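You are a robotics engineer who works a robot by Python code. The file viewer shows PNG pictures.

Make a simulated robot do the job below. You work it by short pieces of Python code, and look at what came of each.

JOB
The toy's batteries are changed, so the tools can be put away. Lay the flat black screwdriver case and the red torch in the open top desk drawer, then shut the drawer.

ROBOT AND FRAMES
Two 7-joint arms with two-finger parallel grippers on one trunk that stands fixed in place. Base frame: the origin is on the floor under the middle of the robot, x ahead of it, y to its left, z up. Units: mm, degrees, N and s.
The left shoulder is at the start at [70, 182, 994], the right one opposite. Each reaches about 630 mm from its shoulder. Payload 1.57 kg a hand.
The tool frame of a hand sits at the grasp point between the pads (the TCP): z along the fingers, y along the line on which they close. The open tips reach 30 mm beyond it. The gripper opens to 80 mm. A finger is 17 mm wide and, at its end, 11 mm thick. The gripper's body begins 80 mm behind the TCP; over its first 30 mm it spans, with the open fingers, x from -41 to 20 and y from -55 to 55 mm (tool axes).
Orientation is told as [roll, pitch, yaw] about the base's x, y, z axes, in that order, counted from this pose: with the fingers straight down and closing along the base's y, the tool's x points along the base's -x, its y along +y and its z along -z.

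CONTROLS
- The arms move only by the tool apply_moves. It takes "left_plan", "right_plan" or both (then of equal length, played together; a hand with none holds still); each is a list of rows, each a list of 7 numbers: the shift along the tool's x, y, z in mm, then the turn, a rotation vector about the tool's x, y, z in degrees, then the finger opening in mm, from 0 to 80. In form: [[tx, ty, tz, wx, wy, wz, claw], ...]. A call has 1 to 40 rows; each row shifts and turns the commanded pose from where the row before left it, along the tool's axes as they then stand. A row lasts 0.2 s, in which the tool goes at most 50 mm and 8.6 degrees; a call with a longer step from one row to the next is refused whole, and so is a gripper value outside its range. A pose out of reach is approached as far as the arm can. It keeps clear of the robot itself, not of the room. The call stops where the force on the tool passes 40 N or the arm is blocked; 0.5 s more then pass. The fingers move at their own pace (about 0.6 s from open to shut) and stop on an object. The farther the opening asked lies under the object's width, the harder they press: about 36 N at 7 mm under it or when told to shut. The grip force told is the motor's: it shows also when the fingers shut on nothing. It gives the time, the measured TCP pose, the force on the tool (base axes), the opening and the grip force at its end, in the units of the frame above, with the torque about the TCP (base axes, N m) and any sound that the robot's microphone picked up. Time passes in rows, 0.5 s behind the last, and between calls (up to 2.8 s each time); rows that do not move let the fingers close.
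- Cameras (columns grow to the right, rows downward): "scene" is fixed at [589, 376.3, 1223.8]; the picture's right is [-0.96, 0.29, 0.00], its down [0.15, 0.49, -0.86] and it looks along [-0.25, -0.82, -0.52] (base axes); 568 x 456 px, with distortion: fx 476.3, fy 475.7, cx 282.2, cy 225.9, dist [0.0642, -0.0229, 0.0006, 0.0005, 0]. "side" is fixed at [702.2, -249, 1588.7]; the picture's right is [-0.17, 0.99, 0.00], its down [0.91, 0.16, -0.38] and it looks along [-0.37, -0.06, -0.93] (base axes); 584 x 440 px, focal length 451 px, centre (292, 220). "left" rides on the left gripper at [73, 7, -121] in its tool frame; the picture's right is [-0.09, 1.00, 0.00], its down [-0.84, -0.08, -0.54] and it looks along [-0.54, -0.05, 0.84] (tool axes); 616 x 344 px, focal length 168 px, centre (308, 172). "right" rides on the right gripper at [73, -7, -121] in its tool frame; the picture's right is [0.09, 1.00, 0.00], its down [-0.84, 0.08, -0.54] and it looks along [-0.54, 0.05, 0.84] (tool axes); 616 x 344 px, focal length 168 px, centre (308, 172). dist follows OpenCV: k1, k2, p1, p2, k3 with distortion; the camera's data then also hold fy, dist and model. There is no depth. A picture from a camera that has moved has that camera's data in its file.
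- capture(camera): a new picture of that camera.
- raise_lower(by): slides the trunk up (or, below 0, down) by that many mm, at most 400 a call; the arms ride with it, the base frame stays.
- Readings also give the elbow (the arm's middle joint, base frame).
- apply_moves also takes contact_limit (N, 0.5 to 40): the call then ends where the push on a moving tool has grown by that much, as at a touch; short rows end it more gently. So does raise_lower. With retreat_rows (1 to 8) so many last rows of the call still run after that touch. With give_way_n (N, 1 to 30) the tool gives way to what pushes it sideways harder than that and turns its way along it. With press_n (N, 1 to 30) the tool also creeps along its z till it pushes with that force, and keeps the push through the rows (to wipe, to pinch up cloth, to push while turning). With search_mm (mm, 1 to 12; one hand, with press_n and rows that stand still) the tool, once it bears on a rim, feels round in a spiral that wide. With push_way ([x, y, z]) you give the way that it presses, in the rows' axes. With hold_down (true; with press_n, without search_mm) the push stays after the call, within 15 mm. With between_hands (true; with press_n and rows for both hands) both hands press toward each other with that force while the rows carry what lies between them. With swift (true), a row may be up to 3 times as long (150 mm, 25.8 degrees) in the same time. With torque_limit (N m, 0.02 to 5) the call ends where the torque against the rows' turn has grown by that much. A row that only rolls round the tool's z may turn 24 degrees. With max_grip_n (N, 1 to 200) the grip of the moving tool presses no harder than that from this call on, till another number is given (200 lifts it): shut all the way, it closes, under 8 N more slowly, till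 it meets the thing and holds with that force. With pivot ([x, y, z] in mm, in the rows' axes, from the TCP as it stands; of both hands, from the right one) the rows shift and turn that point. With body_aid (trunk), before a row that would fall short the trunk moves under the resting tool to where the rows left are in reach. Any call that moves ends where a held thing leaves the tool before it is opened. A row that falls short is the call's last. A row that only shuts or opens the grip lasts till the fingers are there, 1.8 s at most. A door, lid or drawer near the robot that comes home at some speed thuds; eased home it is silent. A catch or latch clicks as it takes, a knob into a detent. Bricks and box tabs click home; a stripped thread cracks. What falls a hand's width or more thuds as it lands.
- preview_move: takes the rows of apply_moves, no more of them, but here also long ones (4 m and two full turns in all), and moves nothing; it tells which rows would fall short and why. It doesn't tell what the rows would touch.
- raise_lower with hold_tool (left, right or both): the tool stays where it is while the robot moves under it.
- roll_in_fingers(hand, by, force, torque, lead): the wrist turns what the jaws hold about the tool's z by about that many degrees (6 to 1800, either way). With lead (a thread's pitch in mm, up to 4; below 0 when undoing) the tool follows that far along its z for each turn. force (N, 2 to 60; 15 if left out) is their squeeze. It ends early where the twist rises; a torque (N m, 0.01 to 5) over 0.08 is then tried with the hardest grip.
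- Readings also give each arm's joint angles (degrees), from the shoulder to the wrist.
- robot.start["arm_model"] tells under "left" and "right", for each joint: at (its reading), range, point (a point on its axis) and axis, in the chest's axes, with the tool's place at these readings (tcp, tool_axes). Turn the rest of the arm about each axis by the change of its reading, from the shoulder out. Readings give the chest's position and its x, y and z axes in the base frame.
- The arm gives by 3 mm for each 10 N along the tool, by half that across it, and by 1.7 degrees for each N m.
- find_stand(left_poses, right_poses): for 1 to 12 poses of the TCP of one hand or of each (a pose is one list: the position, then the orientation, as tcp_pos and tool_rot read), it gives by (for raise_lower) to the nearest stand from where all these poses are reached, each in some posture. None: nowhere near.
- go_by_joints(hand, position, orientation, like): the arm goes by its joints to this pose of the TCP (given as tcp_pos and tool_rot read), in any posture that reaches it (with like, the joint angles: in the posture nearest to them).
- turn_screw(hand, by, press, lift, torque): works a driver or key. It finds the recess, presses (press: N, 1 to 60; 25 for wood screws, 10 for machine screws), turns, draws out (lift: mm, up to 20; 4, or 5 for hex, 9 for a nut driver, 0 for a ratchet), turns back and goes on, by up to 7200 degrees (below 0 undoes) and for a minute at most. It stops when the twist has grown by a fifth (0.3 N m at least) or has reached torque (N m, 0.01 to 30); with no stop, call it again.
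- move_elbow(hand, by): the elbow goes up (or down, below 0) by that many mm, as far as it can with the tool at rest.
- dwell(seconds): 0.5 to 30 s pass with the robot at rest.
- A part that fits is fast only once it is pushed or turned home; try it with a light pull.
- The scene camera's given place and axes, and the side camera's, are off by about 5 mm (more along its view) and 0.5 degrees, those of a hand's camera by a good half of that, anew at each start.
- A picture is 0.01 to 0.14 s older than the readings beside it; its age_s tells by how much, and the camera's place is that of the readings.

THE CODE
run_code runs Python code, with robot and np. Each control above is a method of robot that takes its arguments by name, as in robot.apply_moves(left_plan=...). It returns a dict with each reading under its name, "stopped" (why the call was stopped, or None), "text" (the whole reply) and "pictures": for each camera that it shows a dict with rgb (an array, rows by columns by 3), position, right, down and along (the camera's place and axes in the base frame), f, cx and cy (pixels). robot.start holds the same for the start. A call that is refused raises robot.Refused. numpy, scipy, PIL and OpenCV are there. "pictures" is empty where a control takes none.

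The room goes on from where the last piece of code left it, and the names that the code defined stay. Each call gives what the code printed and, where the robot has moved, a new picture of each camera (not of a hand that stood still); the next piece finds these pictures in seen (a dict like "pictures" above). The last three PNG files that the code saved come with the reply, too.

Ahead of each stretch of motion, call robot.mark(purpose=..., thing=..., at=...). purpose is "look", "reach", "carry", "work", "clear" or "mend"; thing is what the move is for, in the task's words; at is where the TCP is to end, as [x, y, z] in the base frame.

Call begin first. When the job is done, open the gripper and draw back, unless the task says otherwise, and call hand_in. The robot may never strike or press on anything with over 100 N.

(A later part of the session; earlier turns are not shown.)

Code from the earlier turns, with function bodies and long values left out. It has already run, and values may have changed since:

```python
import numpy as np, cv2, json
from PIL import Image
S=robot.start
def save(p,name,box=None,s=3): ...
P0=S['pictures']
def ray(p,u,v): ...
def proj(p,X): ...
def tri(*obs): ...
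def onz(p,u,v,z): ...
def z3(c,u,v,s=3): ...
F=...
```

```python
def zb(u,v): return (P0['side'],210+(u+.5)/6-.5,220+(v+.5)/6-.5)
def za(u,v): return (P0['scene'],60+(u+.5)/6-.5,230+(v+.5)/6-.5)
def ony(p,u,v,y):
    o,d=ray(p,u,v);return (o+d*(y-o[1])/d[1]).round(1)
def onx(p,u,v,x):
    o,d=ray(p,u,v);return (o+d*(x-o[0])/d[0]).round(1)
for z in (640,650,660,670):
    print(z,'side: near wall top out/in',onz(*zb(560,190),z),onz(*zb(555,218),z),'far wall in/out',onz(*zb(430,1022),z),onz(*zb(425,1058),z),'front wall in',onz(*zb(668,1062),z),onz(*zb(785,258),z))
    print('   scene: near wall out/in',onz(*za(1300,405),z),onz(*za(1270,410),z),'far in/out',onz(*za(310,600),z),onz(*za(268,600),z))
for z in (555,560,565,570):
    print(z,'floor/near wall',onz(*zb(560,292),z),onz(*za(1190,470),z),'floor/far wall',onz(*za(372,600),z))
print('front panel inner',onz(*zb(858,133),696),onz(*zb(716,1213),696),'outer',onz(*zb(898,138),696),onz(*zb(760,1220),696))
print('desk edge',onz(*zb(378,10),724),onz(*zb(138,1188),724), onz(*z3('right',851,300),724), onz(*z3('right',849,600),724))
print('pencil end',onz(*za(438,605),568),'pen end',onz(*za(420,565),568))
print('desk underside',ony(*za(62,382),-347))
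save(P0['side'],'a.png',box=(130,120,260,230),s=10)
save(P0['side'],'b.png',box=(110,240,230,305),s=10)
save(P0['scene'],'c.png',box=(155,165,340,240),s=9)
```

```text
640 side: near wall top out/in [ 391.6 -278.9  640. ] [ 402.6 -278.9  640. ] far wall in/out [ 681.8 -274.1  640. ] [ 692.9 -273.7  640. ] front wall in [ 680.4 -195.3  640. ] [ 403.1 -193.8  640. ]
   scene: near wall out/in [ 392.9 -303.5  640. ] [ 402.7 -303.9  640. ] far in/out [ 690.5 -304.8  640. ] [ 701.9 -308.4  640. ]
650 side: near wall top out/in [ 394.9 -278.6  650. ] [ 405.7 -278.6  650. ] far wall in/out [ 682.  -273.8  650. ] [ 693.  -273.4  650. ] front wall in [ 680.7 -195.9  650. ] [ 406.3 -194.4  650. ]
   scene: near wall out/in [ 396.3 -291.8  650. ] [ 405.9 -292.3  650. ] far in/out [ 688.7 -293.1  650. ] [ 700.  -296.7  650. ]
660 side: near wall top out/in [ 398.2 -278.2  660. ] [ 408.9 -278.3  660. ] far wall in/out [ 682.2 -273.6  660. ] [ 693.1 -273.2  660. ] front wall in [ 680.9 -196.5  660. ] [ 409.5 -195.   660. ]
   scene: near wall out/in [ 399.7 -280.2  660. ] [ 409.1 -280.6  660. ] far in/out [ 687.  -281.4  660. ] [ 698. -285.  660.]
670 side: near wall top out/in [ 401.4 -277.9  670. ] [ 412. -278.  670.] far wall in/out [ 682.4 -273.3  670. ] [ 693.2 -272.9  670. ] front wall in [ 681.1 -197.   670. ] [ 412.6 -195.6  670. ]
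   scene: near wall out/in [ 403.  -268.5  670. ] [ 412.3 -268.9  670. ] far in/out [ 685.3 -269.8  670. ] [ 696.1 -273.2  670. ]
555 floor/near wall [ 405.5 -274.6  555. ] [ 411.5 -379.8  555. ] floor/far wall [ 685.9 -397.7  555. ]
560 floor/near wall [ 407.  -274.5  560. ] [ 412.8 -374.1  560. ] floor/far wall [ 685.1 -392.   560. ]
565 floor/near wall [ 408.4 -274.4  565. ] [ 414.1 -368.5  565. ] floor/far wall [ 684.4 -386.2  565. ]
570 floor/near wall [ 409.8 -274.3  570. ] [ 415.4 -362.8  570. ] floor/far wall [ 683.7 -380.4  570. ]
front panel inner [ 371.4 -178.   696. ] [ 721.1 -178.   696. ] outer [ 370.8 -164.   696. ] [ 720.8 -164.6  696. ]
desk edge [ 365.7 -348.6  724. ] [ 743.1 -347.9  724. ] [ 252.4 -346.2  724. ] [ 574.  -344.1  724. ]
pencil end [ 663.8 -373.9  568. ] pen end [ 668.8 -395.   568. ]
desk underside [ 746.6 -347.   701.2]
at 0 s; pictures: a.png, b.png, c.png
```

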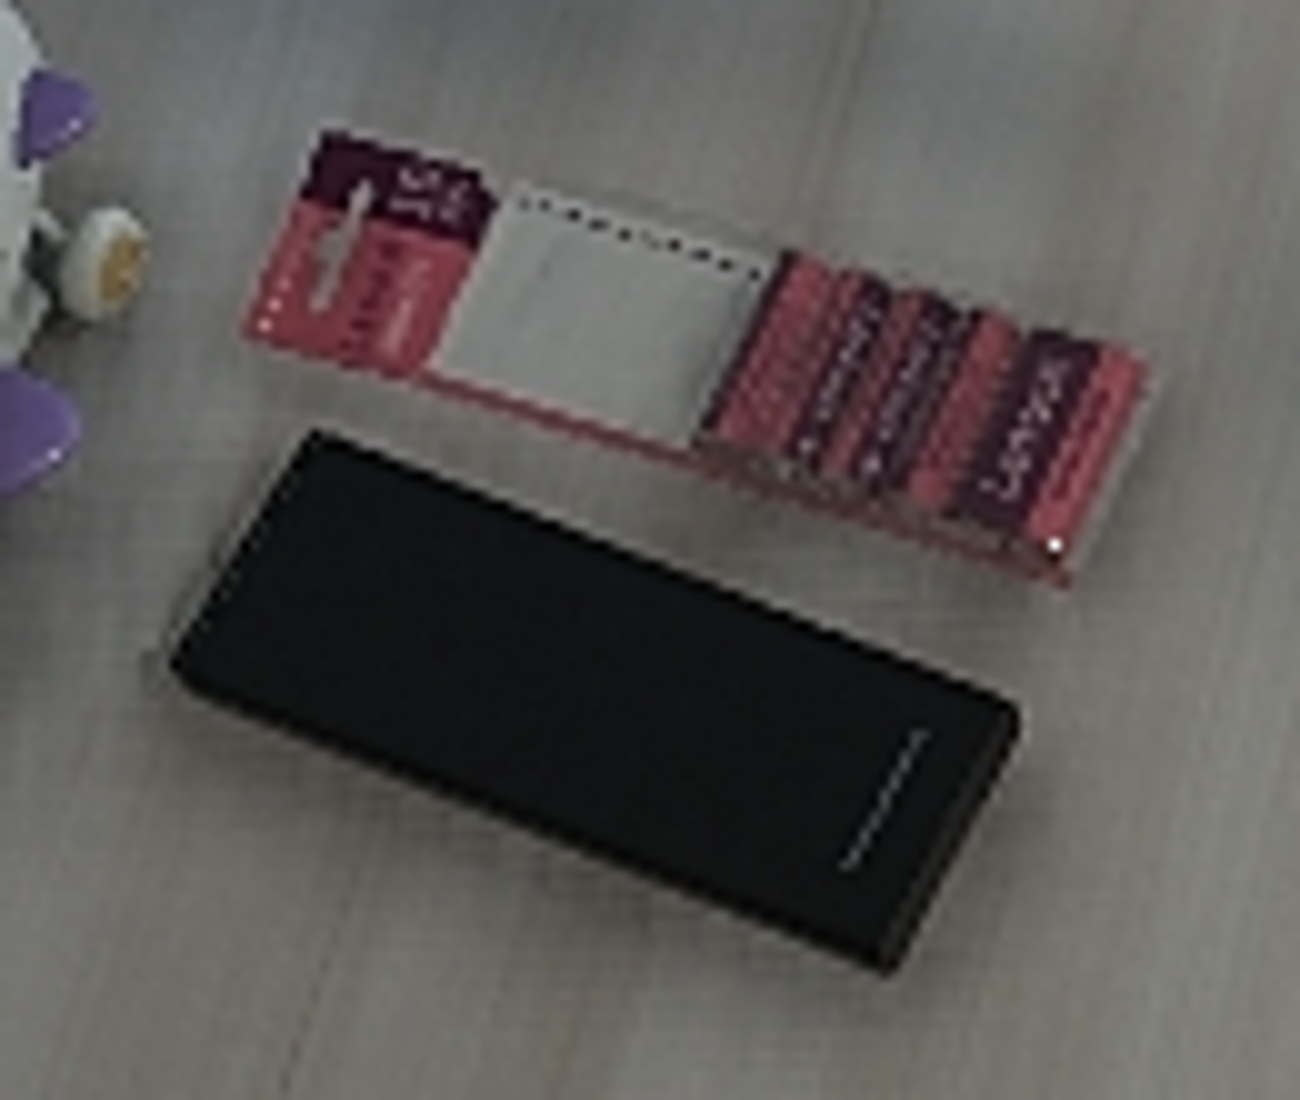

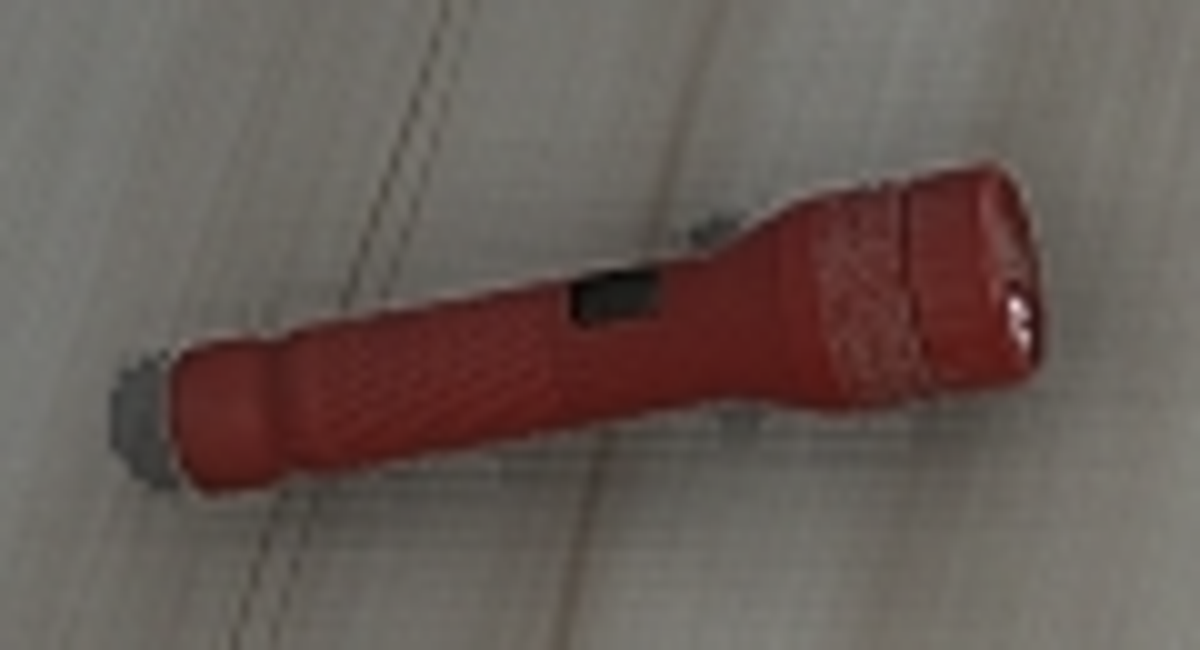

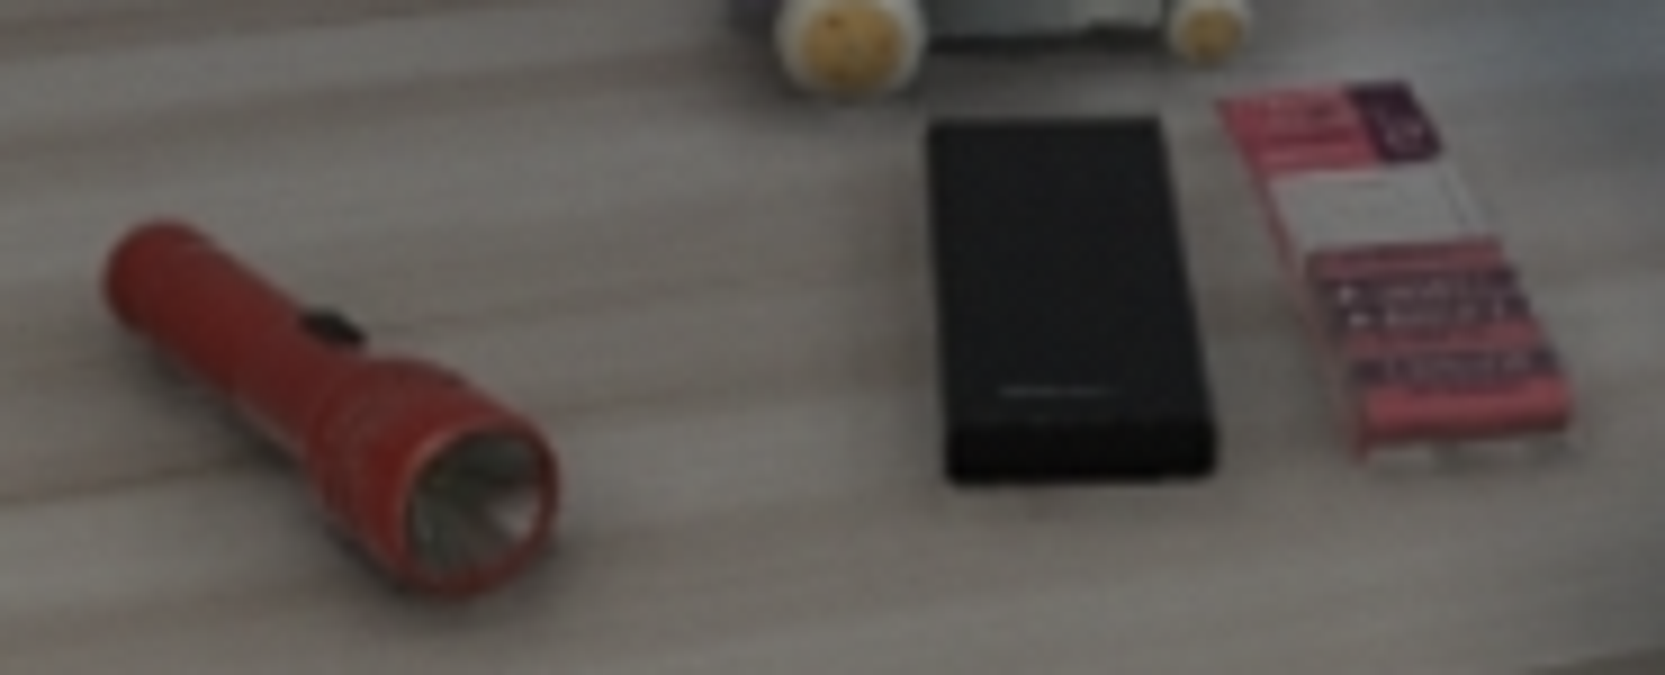

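```python
def cr(p,box,s): return lambda u,v:(p,box[0]+(u+.5)/s-.5,box[1]+(v+.5)/s-.5)
A_=cr(P0['side'],(130,120),10);B_=cr(P0['side'],(110,240),10);C_=cr(P0['scene'],(155,165),9)
print('case side top',[onz(*A_(*q),740) for q in [(312,422),(1026,706),(166,660),(890,955)]],'bottom',[onz(*A_(*q),724) for q in [(180,692),(893,980)]])
print('case scene top',[onz(*C_(*q),740) for q in [(1160,117),(1218,424),(926,122),(945,428)]],'bottom',[onz(*C_(*q),724) for q in [(947,487),(1215,477)]])
print('case right top',[onz(*z3('right',*q),740) for q in [(515,312),(733,375),(523,379),(724,437)]])
print('pack corners',tri(A_(240,330),C_(1215,101),z3('right',477,268)),tri(A_(325,128),C_(1408,82),z3('right',456,188)),tri(A_(1070,590),C_(1355,462),z3('right',732,326)))
print('torch tail',onz(*B_(178,424),739),onz(*C_(152,272),739),'head',tri(B_(1008,268),C_(482,510)))
print('body w',onz(*B_(450,300),741),onz(*B_(480,445),741),'head w',onz(*B_(930,175),746),onz(*B_(960,392),746),'neck',onz(*B_(710,330),743),'switch',tri(B_(615,295),C_(333,322)))
print('toy head',tri(z3('side',270,423),z3('scene',778,366),z3('right',248,376)),'wheel',tri(z3('side',370,556),z3('scene',748,508),z3('right',466,387)),'ant',tri(z3('side',235,396),z3('scene',776,331),z3('right',170,386)))
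from scipy.spatial.transform import Rotation as Rot, Slerp
from scipy.optimize import least_squares
R0=np.diag([-1.,1,-1])
def Rm(rpy): return Rot.from_euler('xyz',rpy,degrees=True).as_matrix()@R0
def rpy(R): return Rot.from_matrix(R@R0.T).as_euler('xyz',degrees=True)
AM=S['arm_model']
def fk(q,hand='right'):
    m=AM[hand];R=np.eye(3);t=np.zeros(3);pts=[]
    for i in range(7):
        a=np.array(m['axis'][i]);a=a/np.linalg.norm(a);p=np.array(m['point'][i])
        pts.append(R@p+t)
        Ri=Rot.from_rotvec(a*np.radians(q[i]-m['at'][i])).as_matrix()
        t=R@(p-Ri@p)+t;R=R@Ri
    return R@np.array(m['tcp'])+t,R@np.array(m['tool_axes']).T,np.array(pts)
p,R,pts=fk(AM['right']['at']);print(p,R,pts)
print([np.linalg.norm(pts[a]-pts[b]) for a,b in [(1,3),(3,5)]],np.linalg.norm(p-pts[5]))
for e in (2,10,20,30,40,60):
    q=list(AM['right']['at']);q[3]=e;pp=fk(q)[2];print(e,np.linalg.norm(pp[5]-pp[1]))
```

```text
case side top [array([ 278.1, -608.9,  740. ]), array([ 317.7, -443.1,  740. ]), array([ 338.3, -623.1,  740. ]), array([ 377.5, -458. ,  740. ])] bottom [array([ 338.2, -625. ,  724. ]), array([ 376.7, -460. ,  724. ])]
case scene top [array([ 286. , -604.4,  740. ]), array([ 321.9, -442.7,  740. ]), array([ 345.7, -619.4,  740. ]), array([ 382.5, -459.3,  740. ])] bottom [array([ 382.3, -459.7,  724. ]), array([ 321.4, -446. ,  724. ])]
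case right top [array([ 282.6, -605.7,  740. ]), array([ 317.2, -441.7,  740. ]), array([ 336.9, -617.3,  740. ]), array([ 374.6, -456. ,  740. ])]
pack corners (array([ 256.5, -635.1,  727.6]), [3.6, 4.2, 1.9]) (array([ 203.4, -630.2,  728.3]), [3.6, 3.3, 2.2]) (array([ 283.5, -444.5,  722.7]), [2.2, 3.7, 1.7])
torch tail [ 543.5 -598.8  739. ] [ 548.1 -593.3  739. ] head (array([ 489. , -447.4,  744. ]), [2.0, 2.0])
body w [ 511.1 -553.5  741. ] [ 537.9 -539.6  741. ] head w [ 471.8 -466.6  746. ] [ 513.  -450.2  746. ] neck [ 508.7 -501.5  743. ] switch (array([ 510.9, -516. ,  759.4]), [1.9, 1.9])
toy head (array([ 312. , -711.2,  843.9]), [2.6, 3.1, 2.0]) wheel (array([ 349.7, -669.1,  742. ]), [3.2, 4.3, 2.9]) ant (array([ 310.3, -723.8,  869.6]), [2.4, 2.5, 0.4])
[ 243.5 -285.    44.3] [[-1.0e+00 -1.0e-04  3.0e-03]
 [-1.0e-04  1.0e+00 -2.4e-03]
 [-3.0e-03 -2.4e-03 -1.0e+00]] [[ 6.800e+01 -1.281e+02  2.000e-01]
 [ 6.800e+01 -1.803e+02  2.000e-01]
 [ 6.460e+01 -2.298e+02  4.310e+01]
 [ 7.530e+01 -3.378e+02  1.531e+02]
 [ 1.284e+02 -3.321e+02  1.956e+02]
 [ 2.428e+02 -2.845e+02  2.543e+02]
 [ 2.430e+02 -2.846e+02  1.993e+02]]
[np.float64(219.63139575206458), np.float64(202.82647756148606)] 210.00176189737076
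2 420.7880157063126
10 422.38012463548836
20 421.48112087363063
30 417.3795242359241
40 410.10670396714664
60 386.29381832407614
at 0 s; pictures: none, as the robot has not moved
```

```python
def unit(v): v=np.array(v,float);return v/np.linalg.norm(v)
def Rgrip(az,tilt,roll=0):
    # fingers lean along the horizontal direction az; camera on the upper side; roll about that direction
    a=np.array([np.cos(np.radians(az)),np.sin(np.radians(az)),0]);t=np.radians(tilt)
    z=a*np.sin(t)+np.array([0,0,-1.])*np.cos(t);x=a*np.cos(t)+np.array([0,0,1.])*np.sin(t)
    return Rot.from_rotvec(a*np.radians(roll)).as_matrix()@np.column_stack([x,np.cross(z,x),z])
last=S
def pose(r=None,h='right'):
    r=r or last;return np.array(r[h+'_tcp_pos'],float),Rm(r[h+'_tool_rot'])
def torows(p,R,path):
    rows=[]
    for q,Q,w in path:
        rows.append([*map(float,R.T@(q-p)),*map(float,Rot.from_matrix(R.T@Q).as_rotvec(degrees=True)),float(w)]);p,R=q,Q
    return rows
def ease(n,k=3):
    v=np.array([min(1,(i+1)/(k+1),(n-i)/(k+1)) for i in range(n)]);return np.cumsum(v)/v.sum()
def stat(rows):
    a=np.array(rows);print(len(a),'rows; max',np.linalg.norm(a[:,:3],axis=1).max().round(1),np.linalg.norm(a[:,3:6],axis=1).max().round(2))
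def show(r):
    global last;last=r;print(r['text'])
caseC=np.array([329.5,-532,732.]);Rc=Rgrip(-103.2,20)
pc=caseC-Rc[:,2]*26.5
Rcp=Rgrip(0,20);pcp=np.array([510,-252,572.])-Rcp[:,2]*26.5
Rt=Rgrip(-69.5,50,10);pt=np.array([513.5,-511.6,744])-Rt[:,2]*22
Rtp=Rgrip(0,50,-17);ptp=np.array([580,-320,584])-Rtp[:,2]*22
Rd=Rgrip(-40,70);pd0=np.array([520,-150,640])-Rd[:,2]*30;pd1=pd0+[0,-210,0]
PS=[(pc+[0,0,55],Rc),(pc,Rc),(pcp,Rcp),(pt,Rt),(ptp,Rtp),(pd0,Rd),(pd1,Rd)]
for p,R in PS:
    w=p-210*R[:,2];print(p.round(),rpy(R).round(),'wrist',w.round(),np.linalg.norm(w-[70,-182,914]).round())
print(robot.find_stand(right_poses=[[*map(float,p),*map(float,rpy(R))] for p,R in PS])['text'])
def ik(p,R,q0,chest):
    rg=np.array(AM['right']['range'])
    def f(q):
        a,B,_=fk(q);return np.r_[a+chest-p,Rot.from_matrix(B.T@R).as_rotvec()*300,(q-q0)*0.01]
    s=least_squares(f,np.clip(q0,rg[:,0]+.5,rg[:,1]-.5),bounds=(rg[:,0],rg[:,1]))
    return s.x,np.linalg.norm(s.fun[:6]),fk(s.x)[2][3]+chest
def path1(p0,p1,n=37):
    return [(p0+(p1-p0)*np.array([s,s,s]),Rgrip(180-283.2*s,20*min(1,max(0,(s-.45)/.55))),80) for s in ease(n,2)]
p0,Rr=pose()
pa=path1(p0,pc+[0,0,55+80]);rows=torows(p0,Rr,pa);stat(rows)
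print(robot.preview_move(right_plan=rows)['text'])
q=np.array(S['right_joint angles'])
for i,(p,R,w) in enumerate(pa):
    q,e,el=ik(p,R,q,np.array(S['chest position']))
    if i%4==0:print(q.round(),round(e,1),el.round())
```

```text
[ 332. -523.  812.] [-0. 20. 77.] wrist [ 348. -453. 1009.] 400.0
[ 332. -523.  757.] [-0. 20. 77.] wrist [ 348. -453.  954.] 390.0
[ 501. -252.  597.] [  0.  20. 180.] wrist [ 429. -252.  794.] 385.0
[ 505. -497.  758.] [-15.  49.  99.] wrist [ 427. -354.  891.] 397.0
[ 563. -316.  598.] [  25.   47. -161.] wrist [ 402. -276.  727.] 393.0
[ 498. -132.  650.] [  0.  70. 140.] wrist [347.  -5. 722.] 381.0
[ 498. -342.  650.] [  0.  70. 140.] wrist [ 347. -215.  722.] 339.0
by: None
37 rows; max 8.2 8.16
every row is in reach
[   4.  131.   29.   91.  -44.  115. -156.] 0.0 [  79. -340. 1146.]
[   6.  131.   19.   90.  -46.  110. -134.] 0.0 [  75. -342. 1145.]
[   6.  132.    9.   87.  -47.  105. -111.] 0.0 [  76. -340. 1146.]
[  4. 134.   1.  83. -46.  99. -87.] 0.0 [  82. -338. 1149.]
[ -1. 136.  -6.  77. -43.  94. -64.] 0.0 [  95. -335. 1150.]
[ -3. 135. -14.  73. -39.  87. -40.] 0.0 [  99. -339. 1145.]
[ -4. 137. -22.  73. -36.  76. -13.] 0.0 [ 101. -337. 1146.]
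[-10. 141. -28.  75. -32.  65.  15.] 0.0 [ 119. -327. 1152.]
[-25. 146. -31.  68. -25.  60.  44.] 0.0 [ 162. -313. 1144.]
[-43. 146. -30.  50. -19.  68.  64.] 0.0 [ 203. -313. 1110.]
at 0 s; pictures: scene, side
```

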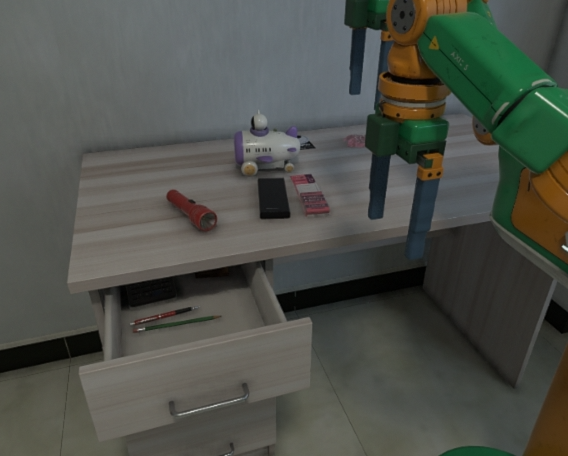

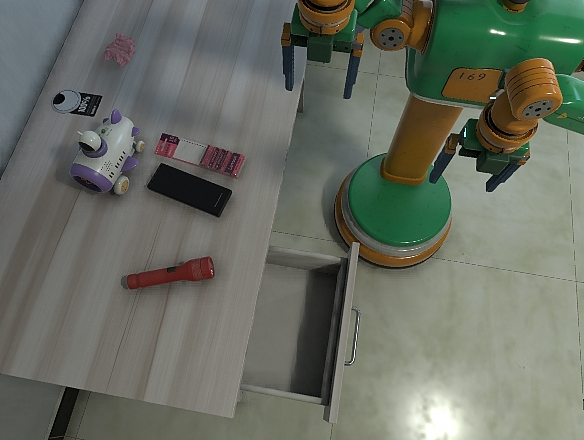

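```python
def fs(L): return robot.find_stand(right_poses=[[*map(float,p),*map(float,rpy(R))] for p,R in L])['text']
for i,(p,R) in enumerate(PS): print(i,fs([(p,R)]),'| at -80:',fs([(p+[0,0,80],R)]))
print(fs(PS[:5]))
ch=np.array([1.9,-1.4,914])
qq=q.copy()
for p,R in PS:
    qq,e,el=ik(p,R,qq,ch);print(qq.round(),round(e,1),el.round())
```

```text
0 by: 0.0 | at -80: by: 100.0
1 by: 0.0 | at -80: by: 0.0
2 by: -200.0 | at -80: by: -100.0
3 by: -100.0 | at -80: by: 0.0
4 by: -300.0 | at -80: by: -200.0
5 by: -100.0 | at -80: by: 0.0
6 by: -100.0 | at -80: by: 0.0
by: None
[-43. 146. -30.  50. -19.  68.  64.] 0.0 [ 203. -313. 1030.]
[-48. 145. -29.  57. -18.  57.  68.] 0.0 [ 211. -316. 1015.]
[-66. 147.  18.  85. -71.  20.  37.] 51.1 [ 249. -295.  971.]
[-66. 147.   9.  53. -86.  39. 102.] 0.8 [ 248. -298.  970.]
[ -66.  147.   11.   88. -164.   24.  118.] 84.7 [ 248. -297.  970.]
[ -66.  147.   40.  121. -147.   80.  138.] 156.3 [ 251. -289.  977.]
[ -66.  147.   12.  105. -159.   65.  153.] 64.9 [ 248. -297.  970.]
at 0 s; pictures: scene, side
```

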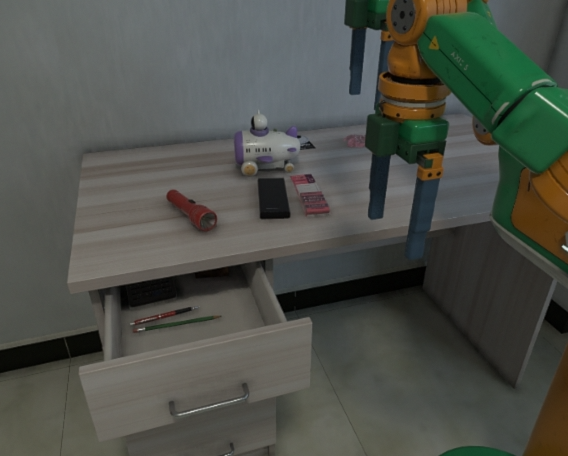

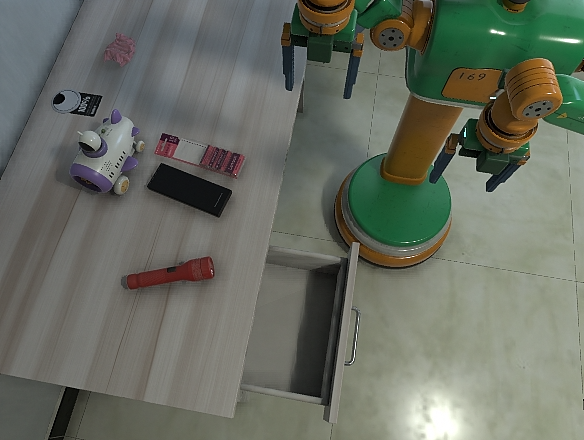

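```python
def iks(p,R,ch,j3,q0):
    rg=np.array(AM['right']['range'])
    def f(q):
        a,B,_=fk(q);return np.r_[a+ch-p,Rot.from_matrix(B.T@R).as_rotvec()*300,(q[2]-j3)*0.2]
    q0=np.array(q0,float);q0[2]=j3
    s=least_squares(f,q0,bounds=(rg[:,0],rg[:,1]))
    return s.x,np.linalg.norm(s.fun[:6]),fk(s.x)[2][3]+ch
for i,(p,R) in enumerate(PS):
    for j3 in (70,100,130):
        qq,e,el=iks(p,R,ch,j3,[90,40,90,55,-50,60,60]);print(i,qq.round(),round(e,1),el.round())
p0,Rr=pose()
for i in (2,4):
    p,R=PS[i]
    print(i,robot.preview_move(right_plan=torows(p0,Rr,[pa[10],pa[20],pa[28],pa[-1],(p+[0,0,80],R,80)]))['text'])
```

```text
0 [98. 21. 70. 50. 85. 91. 31.] 0.0 [ 264. -279.  949.]
0 [114.  19. 100.  50.  49.  75.  37.] 0.0 [ 253. -275.  993.]
0 [129.  26. 130.  50.   9.  67.  53.] 0.0 [ 225. -293. 1024.]
1 [85. 19. 70. 57. 96. 88. 29.] 0.0 [ 270. -272.  906.]
1 [104.  17. 100.  57.  60.  69.  33.] 0.0 [ 267. -268.  961.]
1 [122.  25. 130.  57.  16.  57.  51.] 0.0 [ 239. -290. 1004.]
2 [ 62. -17.  70.  61. 132.  71. -43.] 0.0 [ 263. -138.  819.]
2 [ 76. -18. 100.  61. 111.  58. -52.] 0.0 [ 278. -134.  860.]
2 [ 90. -12. 130.  61.  87.  43. -55.] 0.0 [ 287. -153.  900.]
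3 [ 77.   2.  70.  52. 102.  48.  27.] 0.0 [ 284. -212.  873.]
3 [ 91.   1. 100.  52.  71.  33.  29.] 0.0 [ 288. -208.  914.]
3 [104.   7. 130.  52.  20.  22.  52.] 0.0 [ 282. -226.  951.]
4 [ 51. -11.  70.  55. -13. -35. 106.] 0.0 [ 246. -161.  784.]
4 [ 65. -12. 100.  55. -19. -31.  81.] 0.0 [ 266. -158.  819.]
4 [ 78.  -6. 130.  55. -20. -26.  52.] 0.0 [ 281. -175.  853.]
5 [ 22. -23. -16.  64.  99.  66.  78.] 1.1 [164. -91. 738.]
5 [ 55. -23. 147.   2. -67.  62. 118.] 52.7 [ 229. -108.  782.]
5 [ 55. -23. 147.   2. -67.  62. 118.] 52.7 [ 229. -108.  782.]
6 [ 26. -23.  41.  85. 134.  22.  14.] 0.6 [ 175. -110.  735.]
6 [ 29. -23.  48.  85. -28. -20. 172.] 16.7 [ 183. -112.  739.]
6 [ 29. -23.  48.  85. -28. -20. 172.] 16.8 [ 183. -112.  739.]
2 right hand would fall short: row 5 (row 5: joint 1, 2 at its end (1 is at the shoulder); short by 70.0 mm and 19.0 degrees; another posture of the arm reaches the last pose; with body_aid the robot looks for a place from which the rows are in reach)
4 right hand would fall short: row 5 (row 5: joint 1, 2 at its end (1 is at the shoulder); short by 110.0 mm and 32.0 degrees; another posture of the arm reaches the last pose; with body_aid the robot looks for a place from which the rows are in reach)
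at 0 s; pictures: scene, side
```

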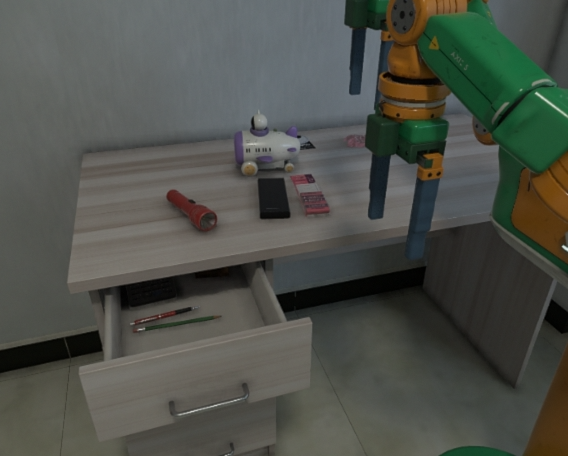

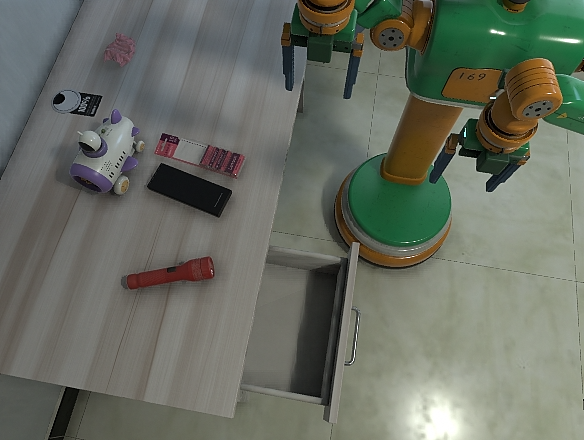

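```python
for i,(p,R) in enumerate(PS):
    for j3 in (-50,-80,-110,-135):
        qq,e,el=iks(p,R,ch,j3,[90,40,-90,55,-80,60,90]);print(i,qq.round(),round(e,1),el.round())
q0=np.array(S['right_joint angles'])
for j3 in (-60,-90,-120):
    q1=iks(*PS[0],ch,j3,[90,60,-90,55,-80,60,90])[0]
    print(q1.round())
    for s in np.linspace(0,1,7):
        a,B,pp=fk(q0+(q1-q0)*s);print('  ',(a+ch).round(),B[:,2].round(2),(pp[3]+ch).round())
```

```text
0 [  88.   63.  -50.   50. -139.  113.   73.] 0.0 [ 184. -369.  925.]
0 [ 103.   66.  -80.   50. -121.  107.   78.] 0.0 [ 174. -373.  943.]
0 [ 120.   66. -110.   50. -106.  101.   81.] 0.0 [ 168. -372.  962.]
0 [ 132.   63. -135.   50.  -92.   94.   82.] 0.0 [ 166. -368.  979.]
1 [  74.   68.  -50.   57. -130.  105.   81.] 0.0 [ 167. -378.  902.]
1 [  92.   71.  -80.   57. -116.   99.   85.] 0.0 [ 161. -381.  921.]
1 [ 111.   71. -110.   57. -104.   93.   87.] 0.0 [ 159. -381.  940.]
1 [ 125.   67. -135.   57.  -93.   86.   88.] 0.0 [ 160. -377.  958.]
2 [  53.   34.  -50.   61. -130.   70.   17.] 0.0 [ 231. -290.  811.]
2 [  66.   39.  -80.   61. -112.   58.   25.] 0.0 [ 240. -303.  845.]
2 [  81.   38. -110.   61.  -94.   46.   28.] 0.0 [ 251. -301.  879.]
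2 [  92.   33. -135.   61.  -74.   35.   26.] 0.0 [ 263. -286.  905.]
3 [  69.   46.  -50.   52. -161.   73.   76.] 0.0 [ 227. -328.  869.]
3 [  81.   50.  -80.   52. -144.   69.   85.] 0.0 [ 225. -336.  895.]
3 [  95.   50. -110.   52. -128.   62.   93.] 0.0 [ 227. -335.  922.]
3 [ 105.   45. -135.   52. -114.   54.   98.] 0.0 [ 233. -326.  943.]
4 [  43.   35.  -50.   55. -162.   32.   27.] 0.0 [ 210. -294.  788.]
4 [  56.   40.  -80.   55. -160.   28.   49.] 0.0 [ 223. -305.  816.]
4 [  69.   39. -110.   55. -161.   25.   73.] 0.0 [ 239. -303.  843.]
4 [  79.   35. -133.   55. -164.   22.   96.] 0.3 [ 253. -292.  862.]
5 [  68.    0. -112.   64. -164.   97.  124.] 0.8 [ 269. -162.  824.]
5 [  68.    0. -112.   64. -164.   97.  125.] 0.4 [ 269. -162.  824.]
5 [  68.    0. -112.   64. -164.   97.  125.] 0.0 [ 269. -162.  824.]
5 [  79.   -7. -135.   64. -141.   90.  138.] 0.0 [ 278. -138.  858.]
6 [  87.   34. -143.   85. -164.   75.  143.] 2.7 [ 258. -292.  886.]
6 [  87.   34. -143.   85. -164.   75.  143.] 1.9 [ 258. -291.  887.]
6 [  87.   33. -144.   85. -164.   75.  144.] 1.0 [ 259. -291.  888.]
6 [  87.   33. -144.   85. -164.   74.  144.] 0.3 [ 259. -291.  888.]
[  93.   65.  -60.   50. -133.  111.   75.]
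   [ 245. -286.  958.] [ 0. -0. -1.] [  77. -339. 1067.]
   [ 250. -371.  948.] [ 0.18  0.03 -0.98] [  53. -368. 1029.]
   [ 248. -440.  907.] [ 0.25  0.05 -0.97] [  49. -388.  986.]
   [ 255. -481.  852.] [ 0.22  0.05 -0.97] [  66. -399.  947.]
   [ 275. -500.  805.] [ 0.13  0.02 -0.99] [  99. -399.  922.]
   [ 303. -510.  787.] [ 0.02 -0.11 -0.99] [ 140. -390.  916.]
   [ 332. -523.  812.] [-0.08 -0.33 -0.94] [ 180. -371.  931.]
[ 109.   67.  -90.   50. -116.  105.   79.]
   [ 245. -286.  958.] [ 0. -0. -1.] [  77. -339. 1067.]
   [ 246. -370.  942.] [ 0.17  0.08 -0.98] [  48. -368. 1028.]
   [ 244. -432.  892.] [ 0.23  0.14 -0.96] [  43. -389.  982.]
   [ 256. -464.  831.] [ 0.2   0.17 -0.96] [  62. -399.  943.]
   [ 280. -478.  784.] [ 0.11  0.13 -0.99] [  98. -399.  922.]
   [ 309. -493.  772.] [ 0.   -0.04 -1.  ] [ 138. -390.  924.]
   [ 332. -523.  812.] [-0.08 -0.33 -0.94] [ 171. -373.  949.]
[ 125.   65. -120.   50. -101.   98.   82.]
   [ 245. -286.  958.] [ 0. -0. -1.] [  77. -339. 1067.]
   [ 243. -368.  934.] [ 0.16  0.14 -0.98] [  44. -370. 1024.]
   [ 245. -422.  874.] [ 0.22  0.25 -0.94] [  40. -391.  975.]
   [ 263. -442.  806.] [ 0.19  0.3  -0.93] [  64. -400.  935.]
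   [ 292. -448.  760.] [ 0.08  0.25 -0.97] [ 103. -399.  919.]
   [ 319. -470.  755.] [-0.02  0.03 -1.  ] [ 143. -388.  932.]
   [ 332. -523.  812.] [-0.08 -0.33 -0.94] [ 167. -371.  968.]
at 0 s; pictures: none, as the robot has not moved
```

```python
robot.mark(purpose="reach",thing="flat black screwdriver case",at=[float(x) for x in pc])
r=robot.go_by_joints(hand="right",position=[float(x) for x in pc+[0,0,135]],orientation=[float(x) for x in rpy(Rc)],like=[109,67,-90,50,-116,105,79]);show(r)
p,R=pose()
if r['stopped'] is None and np.linalg.norm(p-pc-[0,0,135])<10:
    r=robot.raise_lower(by=-90);show(r)
```

```text
clock: 4.5
left_tcp_pos: [327.3, -35.2, 955.5]
left_tool_rot: [0.1, 0.0, 0.0]
left_ft_force: [-0.3, 1.1, 0.1]
left_wrist_torque: [0.03, -0.02, 0.0]
left_width: 79.9
left_grip_force: 0.1
left_joint angles: [110.3, -5.5, -68.5, 66.9, 102.4, -115.0, 79.1]
left_elbow: [265.7, 140.7, 1076.5]
right_tcp_pos: [331.4, -523.6, 891.7]
right_tool_rot: [0.1, 20.0, 77.1]
right_ft_force: [-0.3, 0.6, -0.2]
right_wrist_torque: [0.03, 0.04, -0.02]
right_width: 80.0
right_grip_force: 0.0
right_joint angles: [105.2, 67.8, -83.1, 52.8, -119.5, 107.7, 79.9]
right_elbow: [166.6, -374.1, 1024.6]
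trunk travel left (down, up): [-632.0, 308.0]
chest position: [2.2, -3.1, 995.2]
chest axes: [[1.0, 0.0, -0.0025], [0.0, 1.0, 0.0024], [0.0025, -0.0024, 1.0]]
clock: 6.1
left_tcp_pos: [327.1, -34.6, 866.8]
left_tool_rot: [0.1, 0.0, 0.0]
left_ft_force: [-0.1, 0.5, -1.5]
left_wrist_torque: [-0.02, 0.01, 0.03]
left_width: 79.9
left_grip_force: 0.0
left_joint angles: [110.4, -5.7, -68.4, 66.6, 102.3, -115.2, 78.9]
left_elbow: [269.3, 136.7, 988.9]
right_tcp_pos: [330.7, -522.8, 803.2]
right_tool_rot: [0.1, 20.0, 77.1]
right_ft_force: [-0.4, 0.6, -0.1]
right_wrist_torque: [-0.02, -0.02, -0.02]
right_width: 80.0
right_grip_force: 0.0
right_joint angles: [107.6, 67.8, -86.9, 52.4, -117.7, 107.0, 80.0]
right_elbow: [166.3, -377.0, 936.3]
trunk travel left (down, up): [-542.0, 398.0]
chest position: [1.2, -1.7, 904.4]
chest axes: [[1.0, 0.0, -0.0023], [0.0, 1.0, 0.0023], [0.0023, -0.0023, 1.0]]
at 6 s; pictures: scene, right, left, side
```

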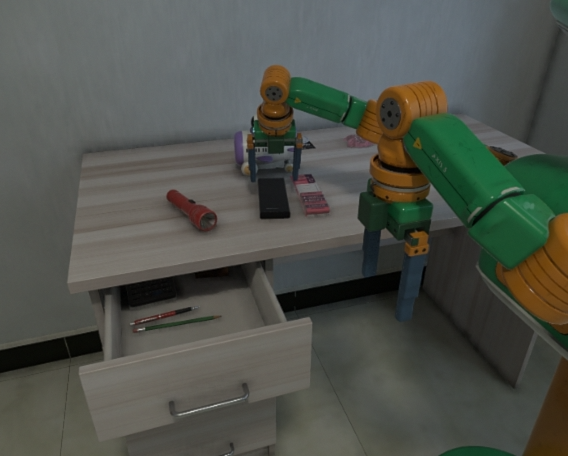

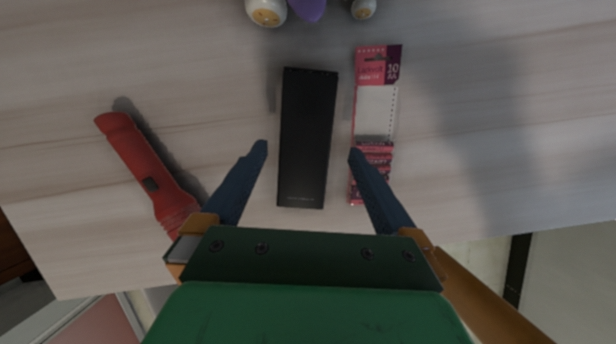

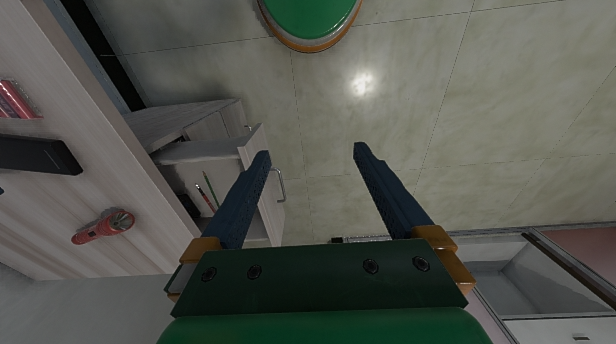

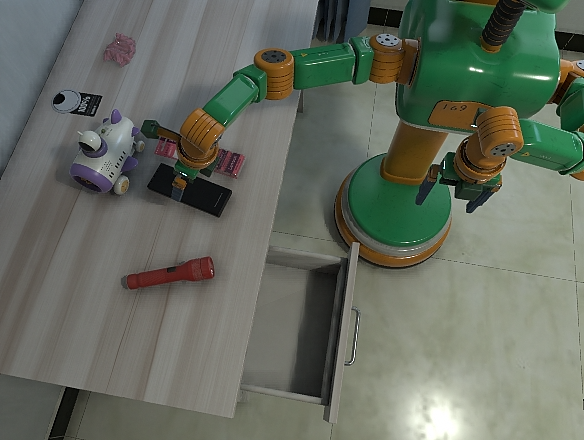

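```python
P1=dict(seen)
from PIL import ImageDraw
def over(p,name,pts=(),box=None,s=4,lines=(),gain=1.0):
    a=np.clip(p['rgb'].astype(float)*gain,0,255).astype(np.uint8)
    im=Image.fromarray(a);box=box or (0,0,im.width,im.height);im=im.crop(box);im=im.resize((im.width*s,im.height*s),Image.BICUBIC);d=ImageDraw.Draw(im)
    f=lambda X:tuple((proj(p,X)-box[:2]+.5)*s-.5)
    for X in pts:
        u,v=f(X);d.ellipse([u-3,v-3,u+3,v+3],fill=(255,255,0))
    for L in lines: d.line([f(X) for X in L],fill=(0,255,255))
    im.save(name)
p,R=pose()
print(P1['right']['position'],p+R@[73,-7,-121])
tips=[p+R@[x,y,30] for x in(-8.5,8.5) for y in(-51,-40,40,51)]
u=np.array([np.cos(np.radians(-103.2)),np.sin(np.radians(-103.2)),0]);n=np.cross([0,0,1],u)
cc=[caseC+[0,0,8]+a*84*u+b*31*n for a,b in[(1,1),(1,-1),(-1,-1),(-1,1)]]
over(P1['right'],'a.png',tips+cc,box=(220,30,420,230),s=6,gain=1.4)
over(P1['scene'],'b.png',tips+cc,box=(225,100,345,225),s=9,gain=1.4)
over(P1['right'],'c.png',[[545.5,-597,739],[513.5,-511.6,744],[511,-516,759]],box=(70,80,230,260),s=6,gain=1.4)
```

```text
[ 331.9 -550.6  941. ] [ 331.65289263 -550.94032721  941.85862389]
at 6 s; pictures: a.png, b.png, c.png
```

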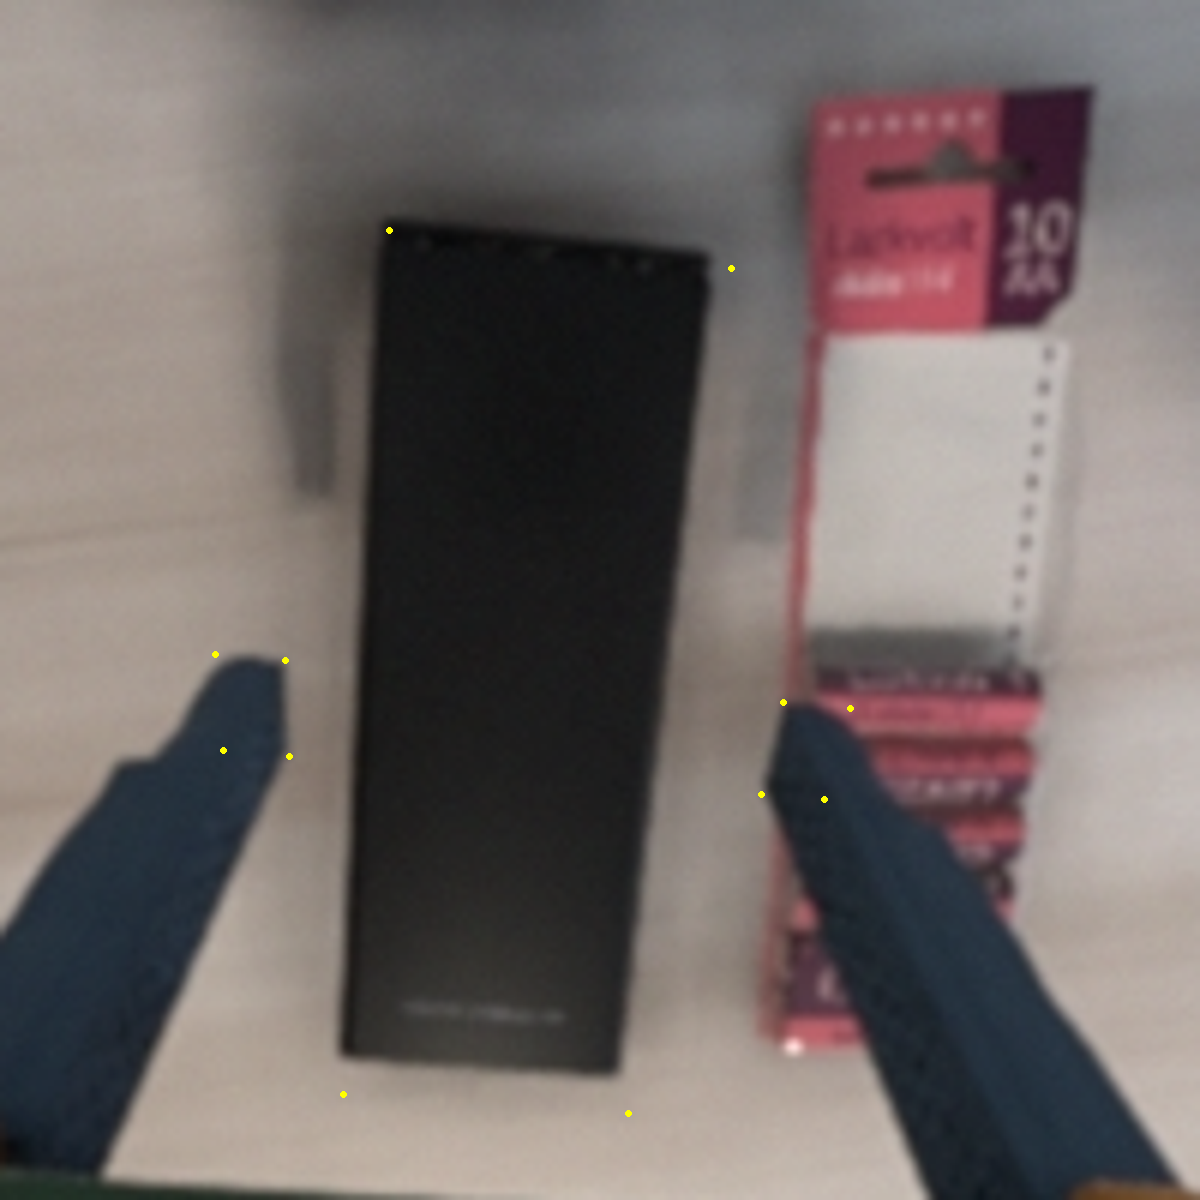

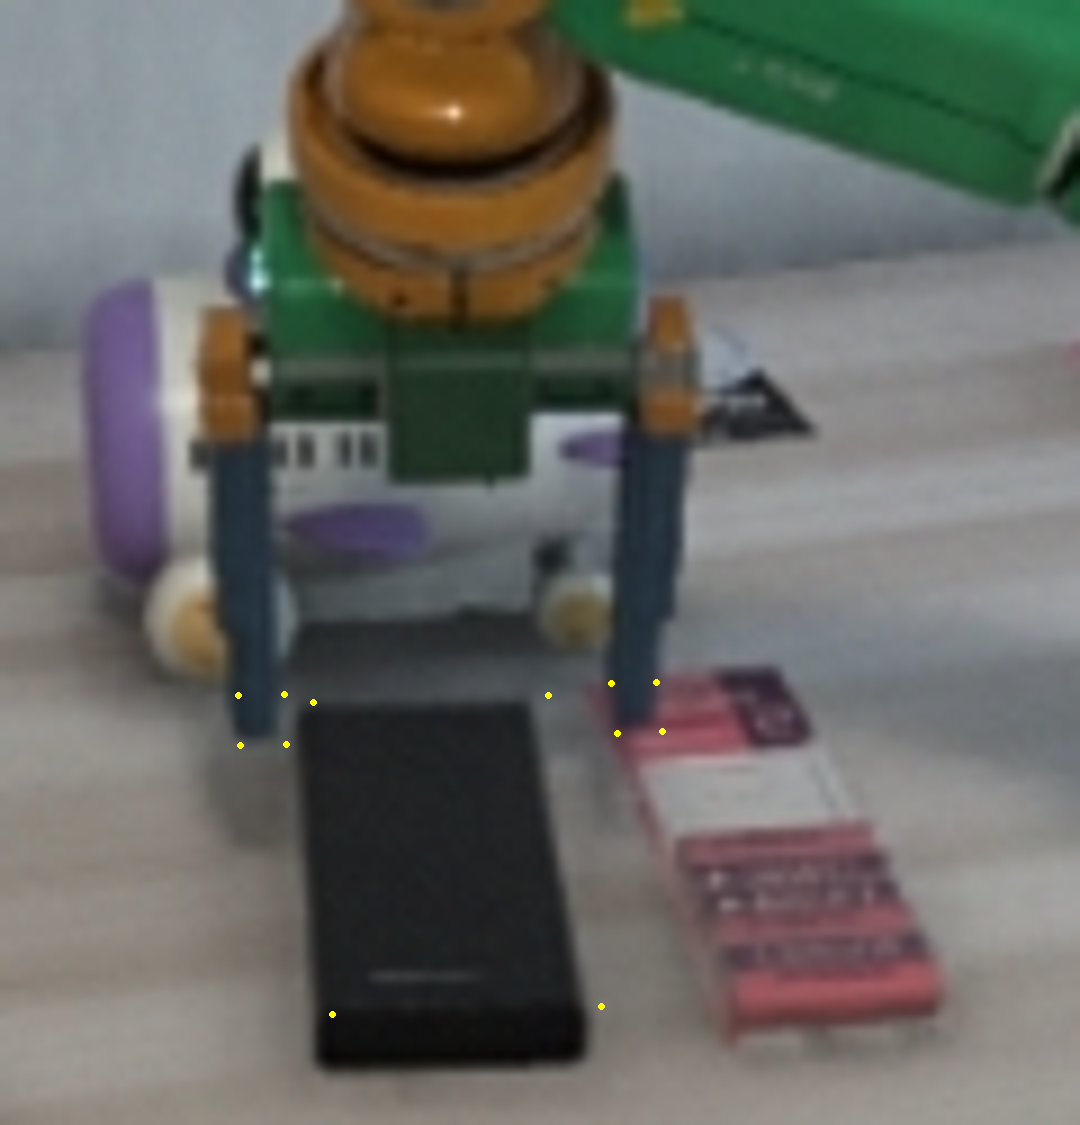

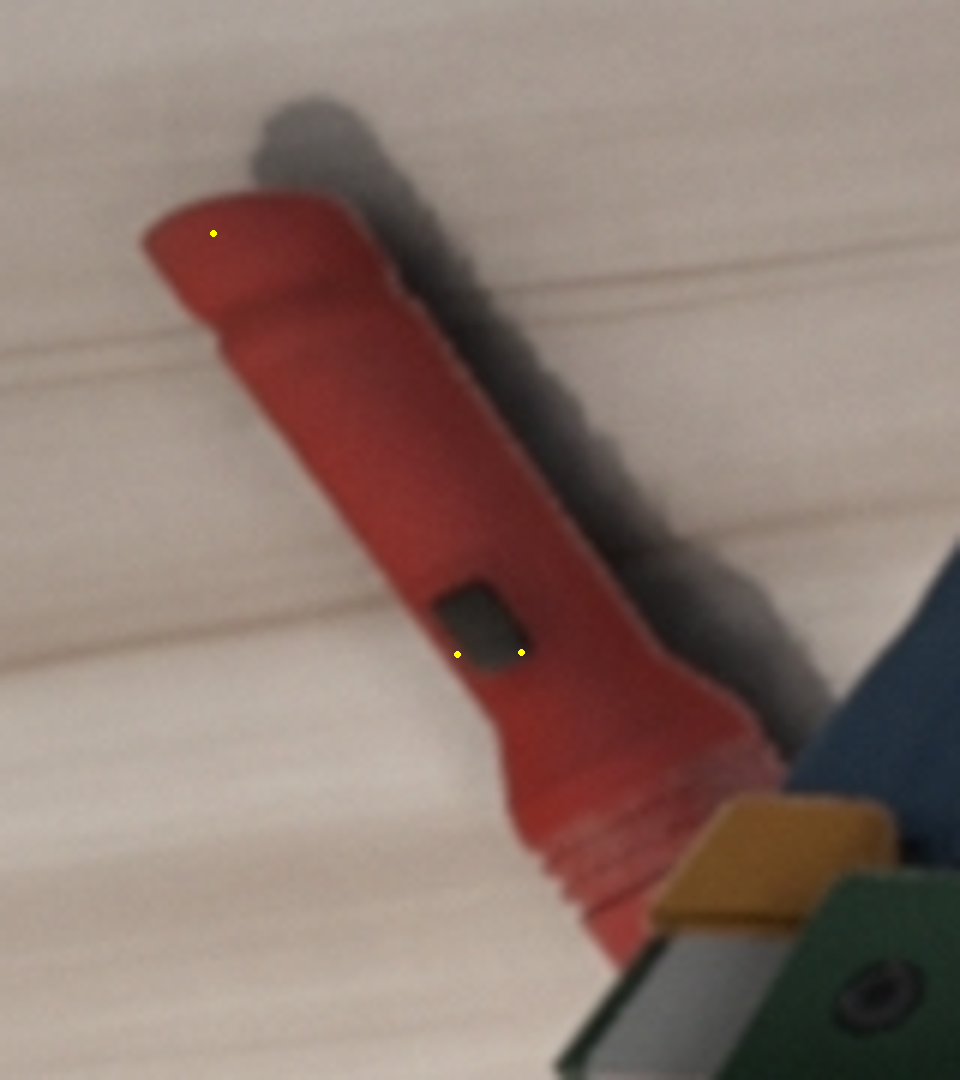

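```python
H_=cr(P1['right'],(220,30),6);T_=cr(P1['right'],(70,80),6);S_=cr(P1['scene'],(225,100),9)
save(P0['right'],'a.png',box=(135,50,265,160),s=10)
over(P1['left'],'b.png',box=(0,60,300,260),s=5,gain=1.3)
over(P0['left'],'c.png',box=(0,50,300,250),s=5,gain=1.3)
for z in (730,735,740):
    c=[onz(*H_(*q),z) for q in [(382,232),(711,268),(620,1076),(338,1055)]]
    print(z,c,[np.linalg.norm(c[i]-c[i-1]).round(1) for i in range(4)],np.mean(c,0))
```

```text
730 [array([ 342.4, -624.2,  730. ]), array([ 281.5, -610.1,  730. ]), array([ 318.7, -447.4,  730. ]), array([ 380.7, -462.3,  730. ])] [np.float64(166.4), np.float64(62.5), np.float64(166.9), np.float64(63.8)] [ 330.825 -536.     730.   ]
735 [array([ 342.2, -622.5,  735. ]), array([ 282.7, -608.7,  735. ]), array([ 319. , -449.9,  735. ]), array([ 379.5, -464.4,  735. ])] [np.float64(162.4), np.float64(61.1), np.float64(162.9), np.float64(62.2)] [ 330.85  -536.375  735.   ]
740 [array([ 341.9, -620.7,  740. ]), array([ 283.9, -607.3,  740. ]), array([ 319.3, -452.3,  740. ]), array([ 378.3, -466.5,  740. ])] [np.float64(158.4), np.float64(59.5), np.float64(159.0), np.float64(60.7)] [ 330.85 -536.7   740.  ]
at 6 s; pictures: a.png, b.png, c.png
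```

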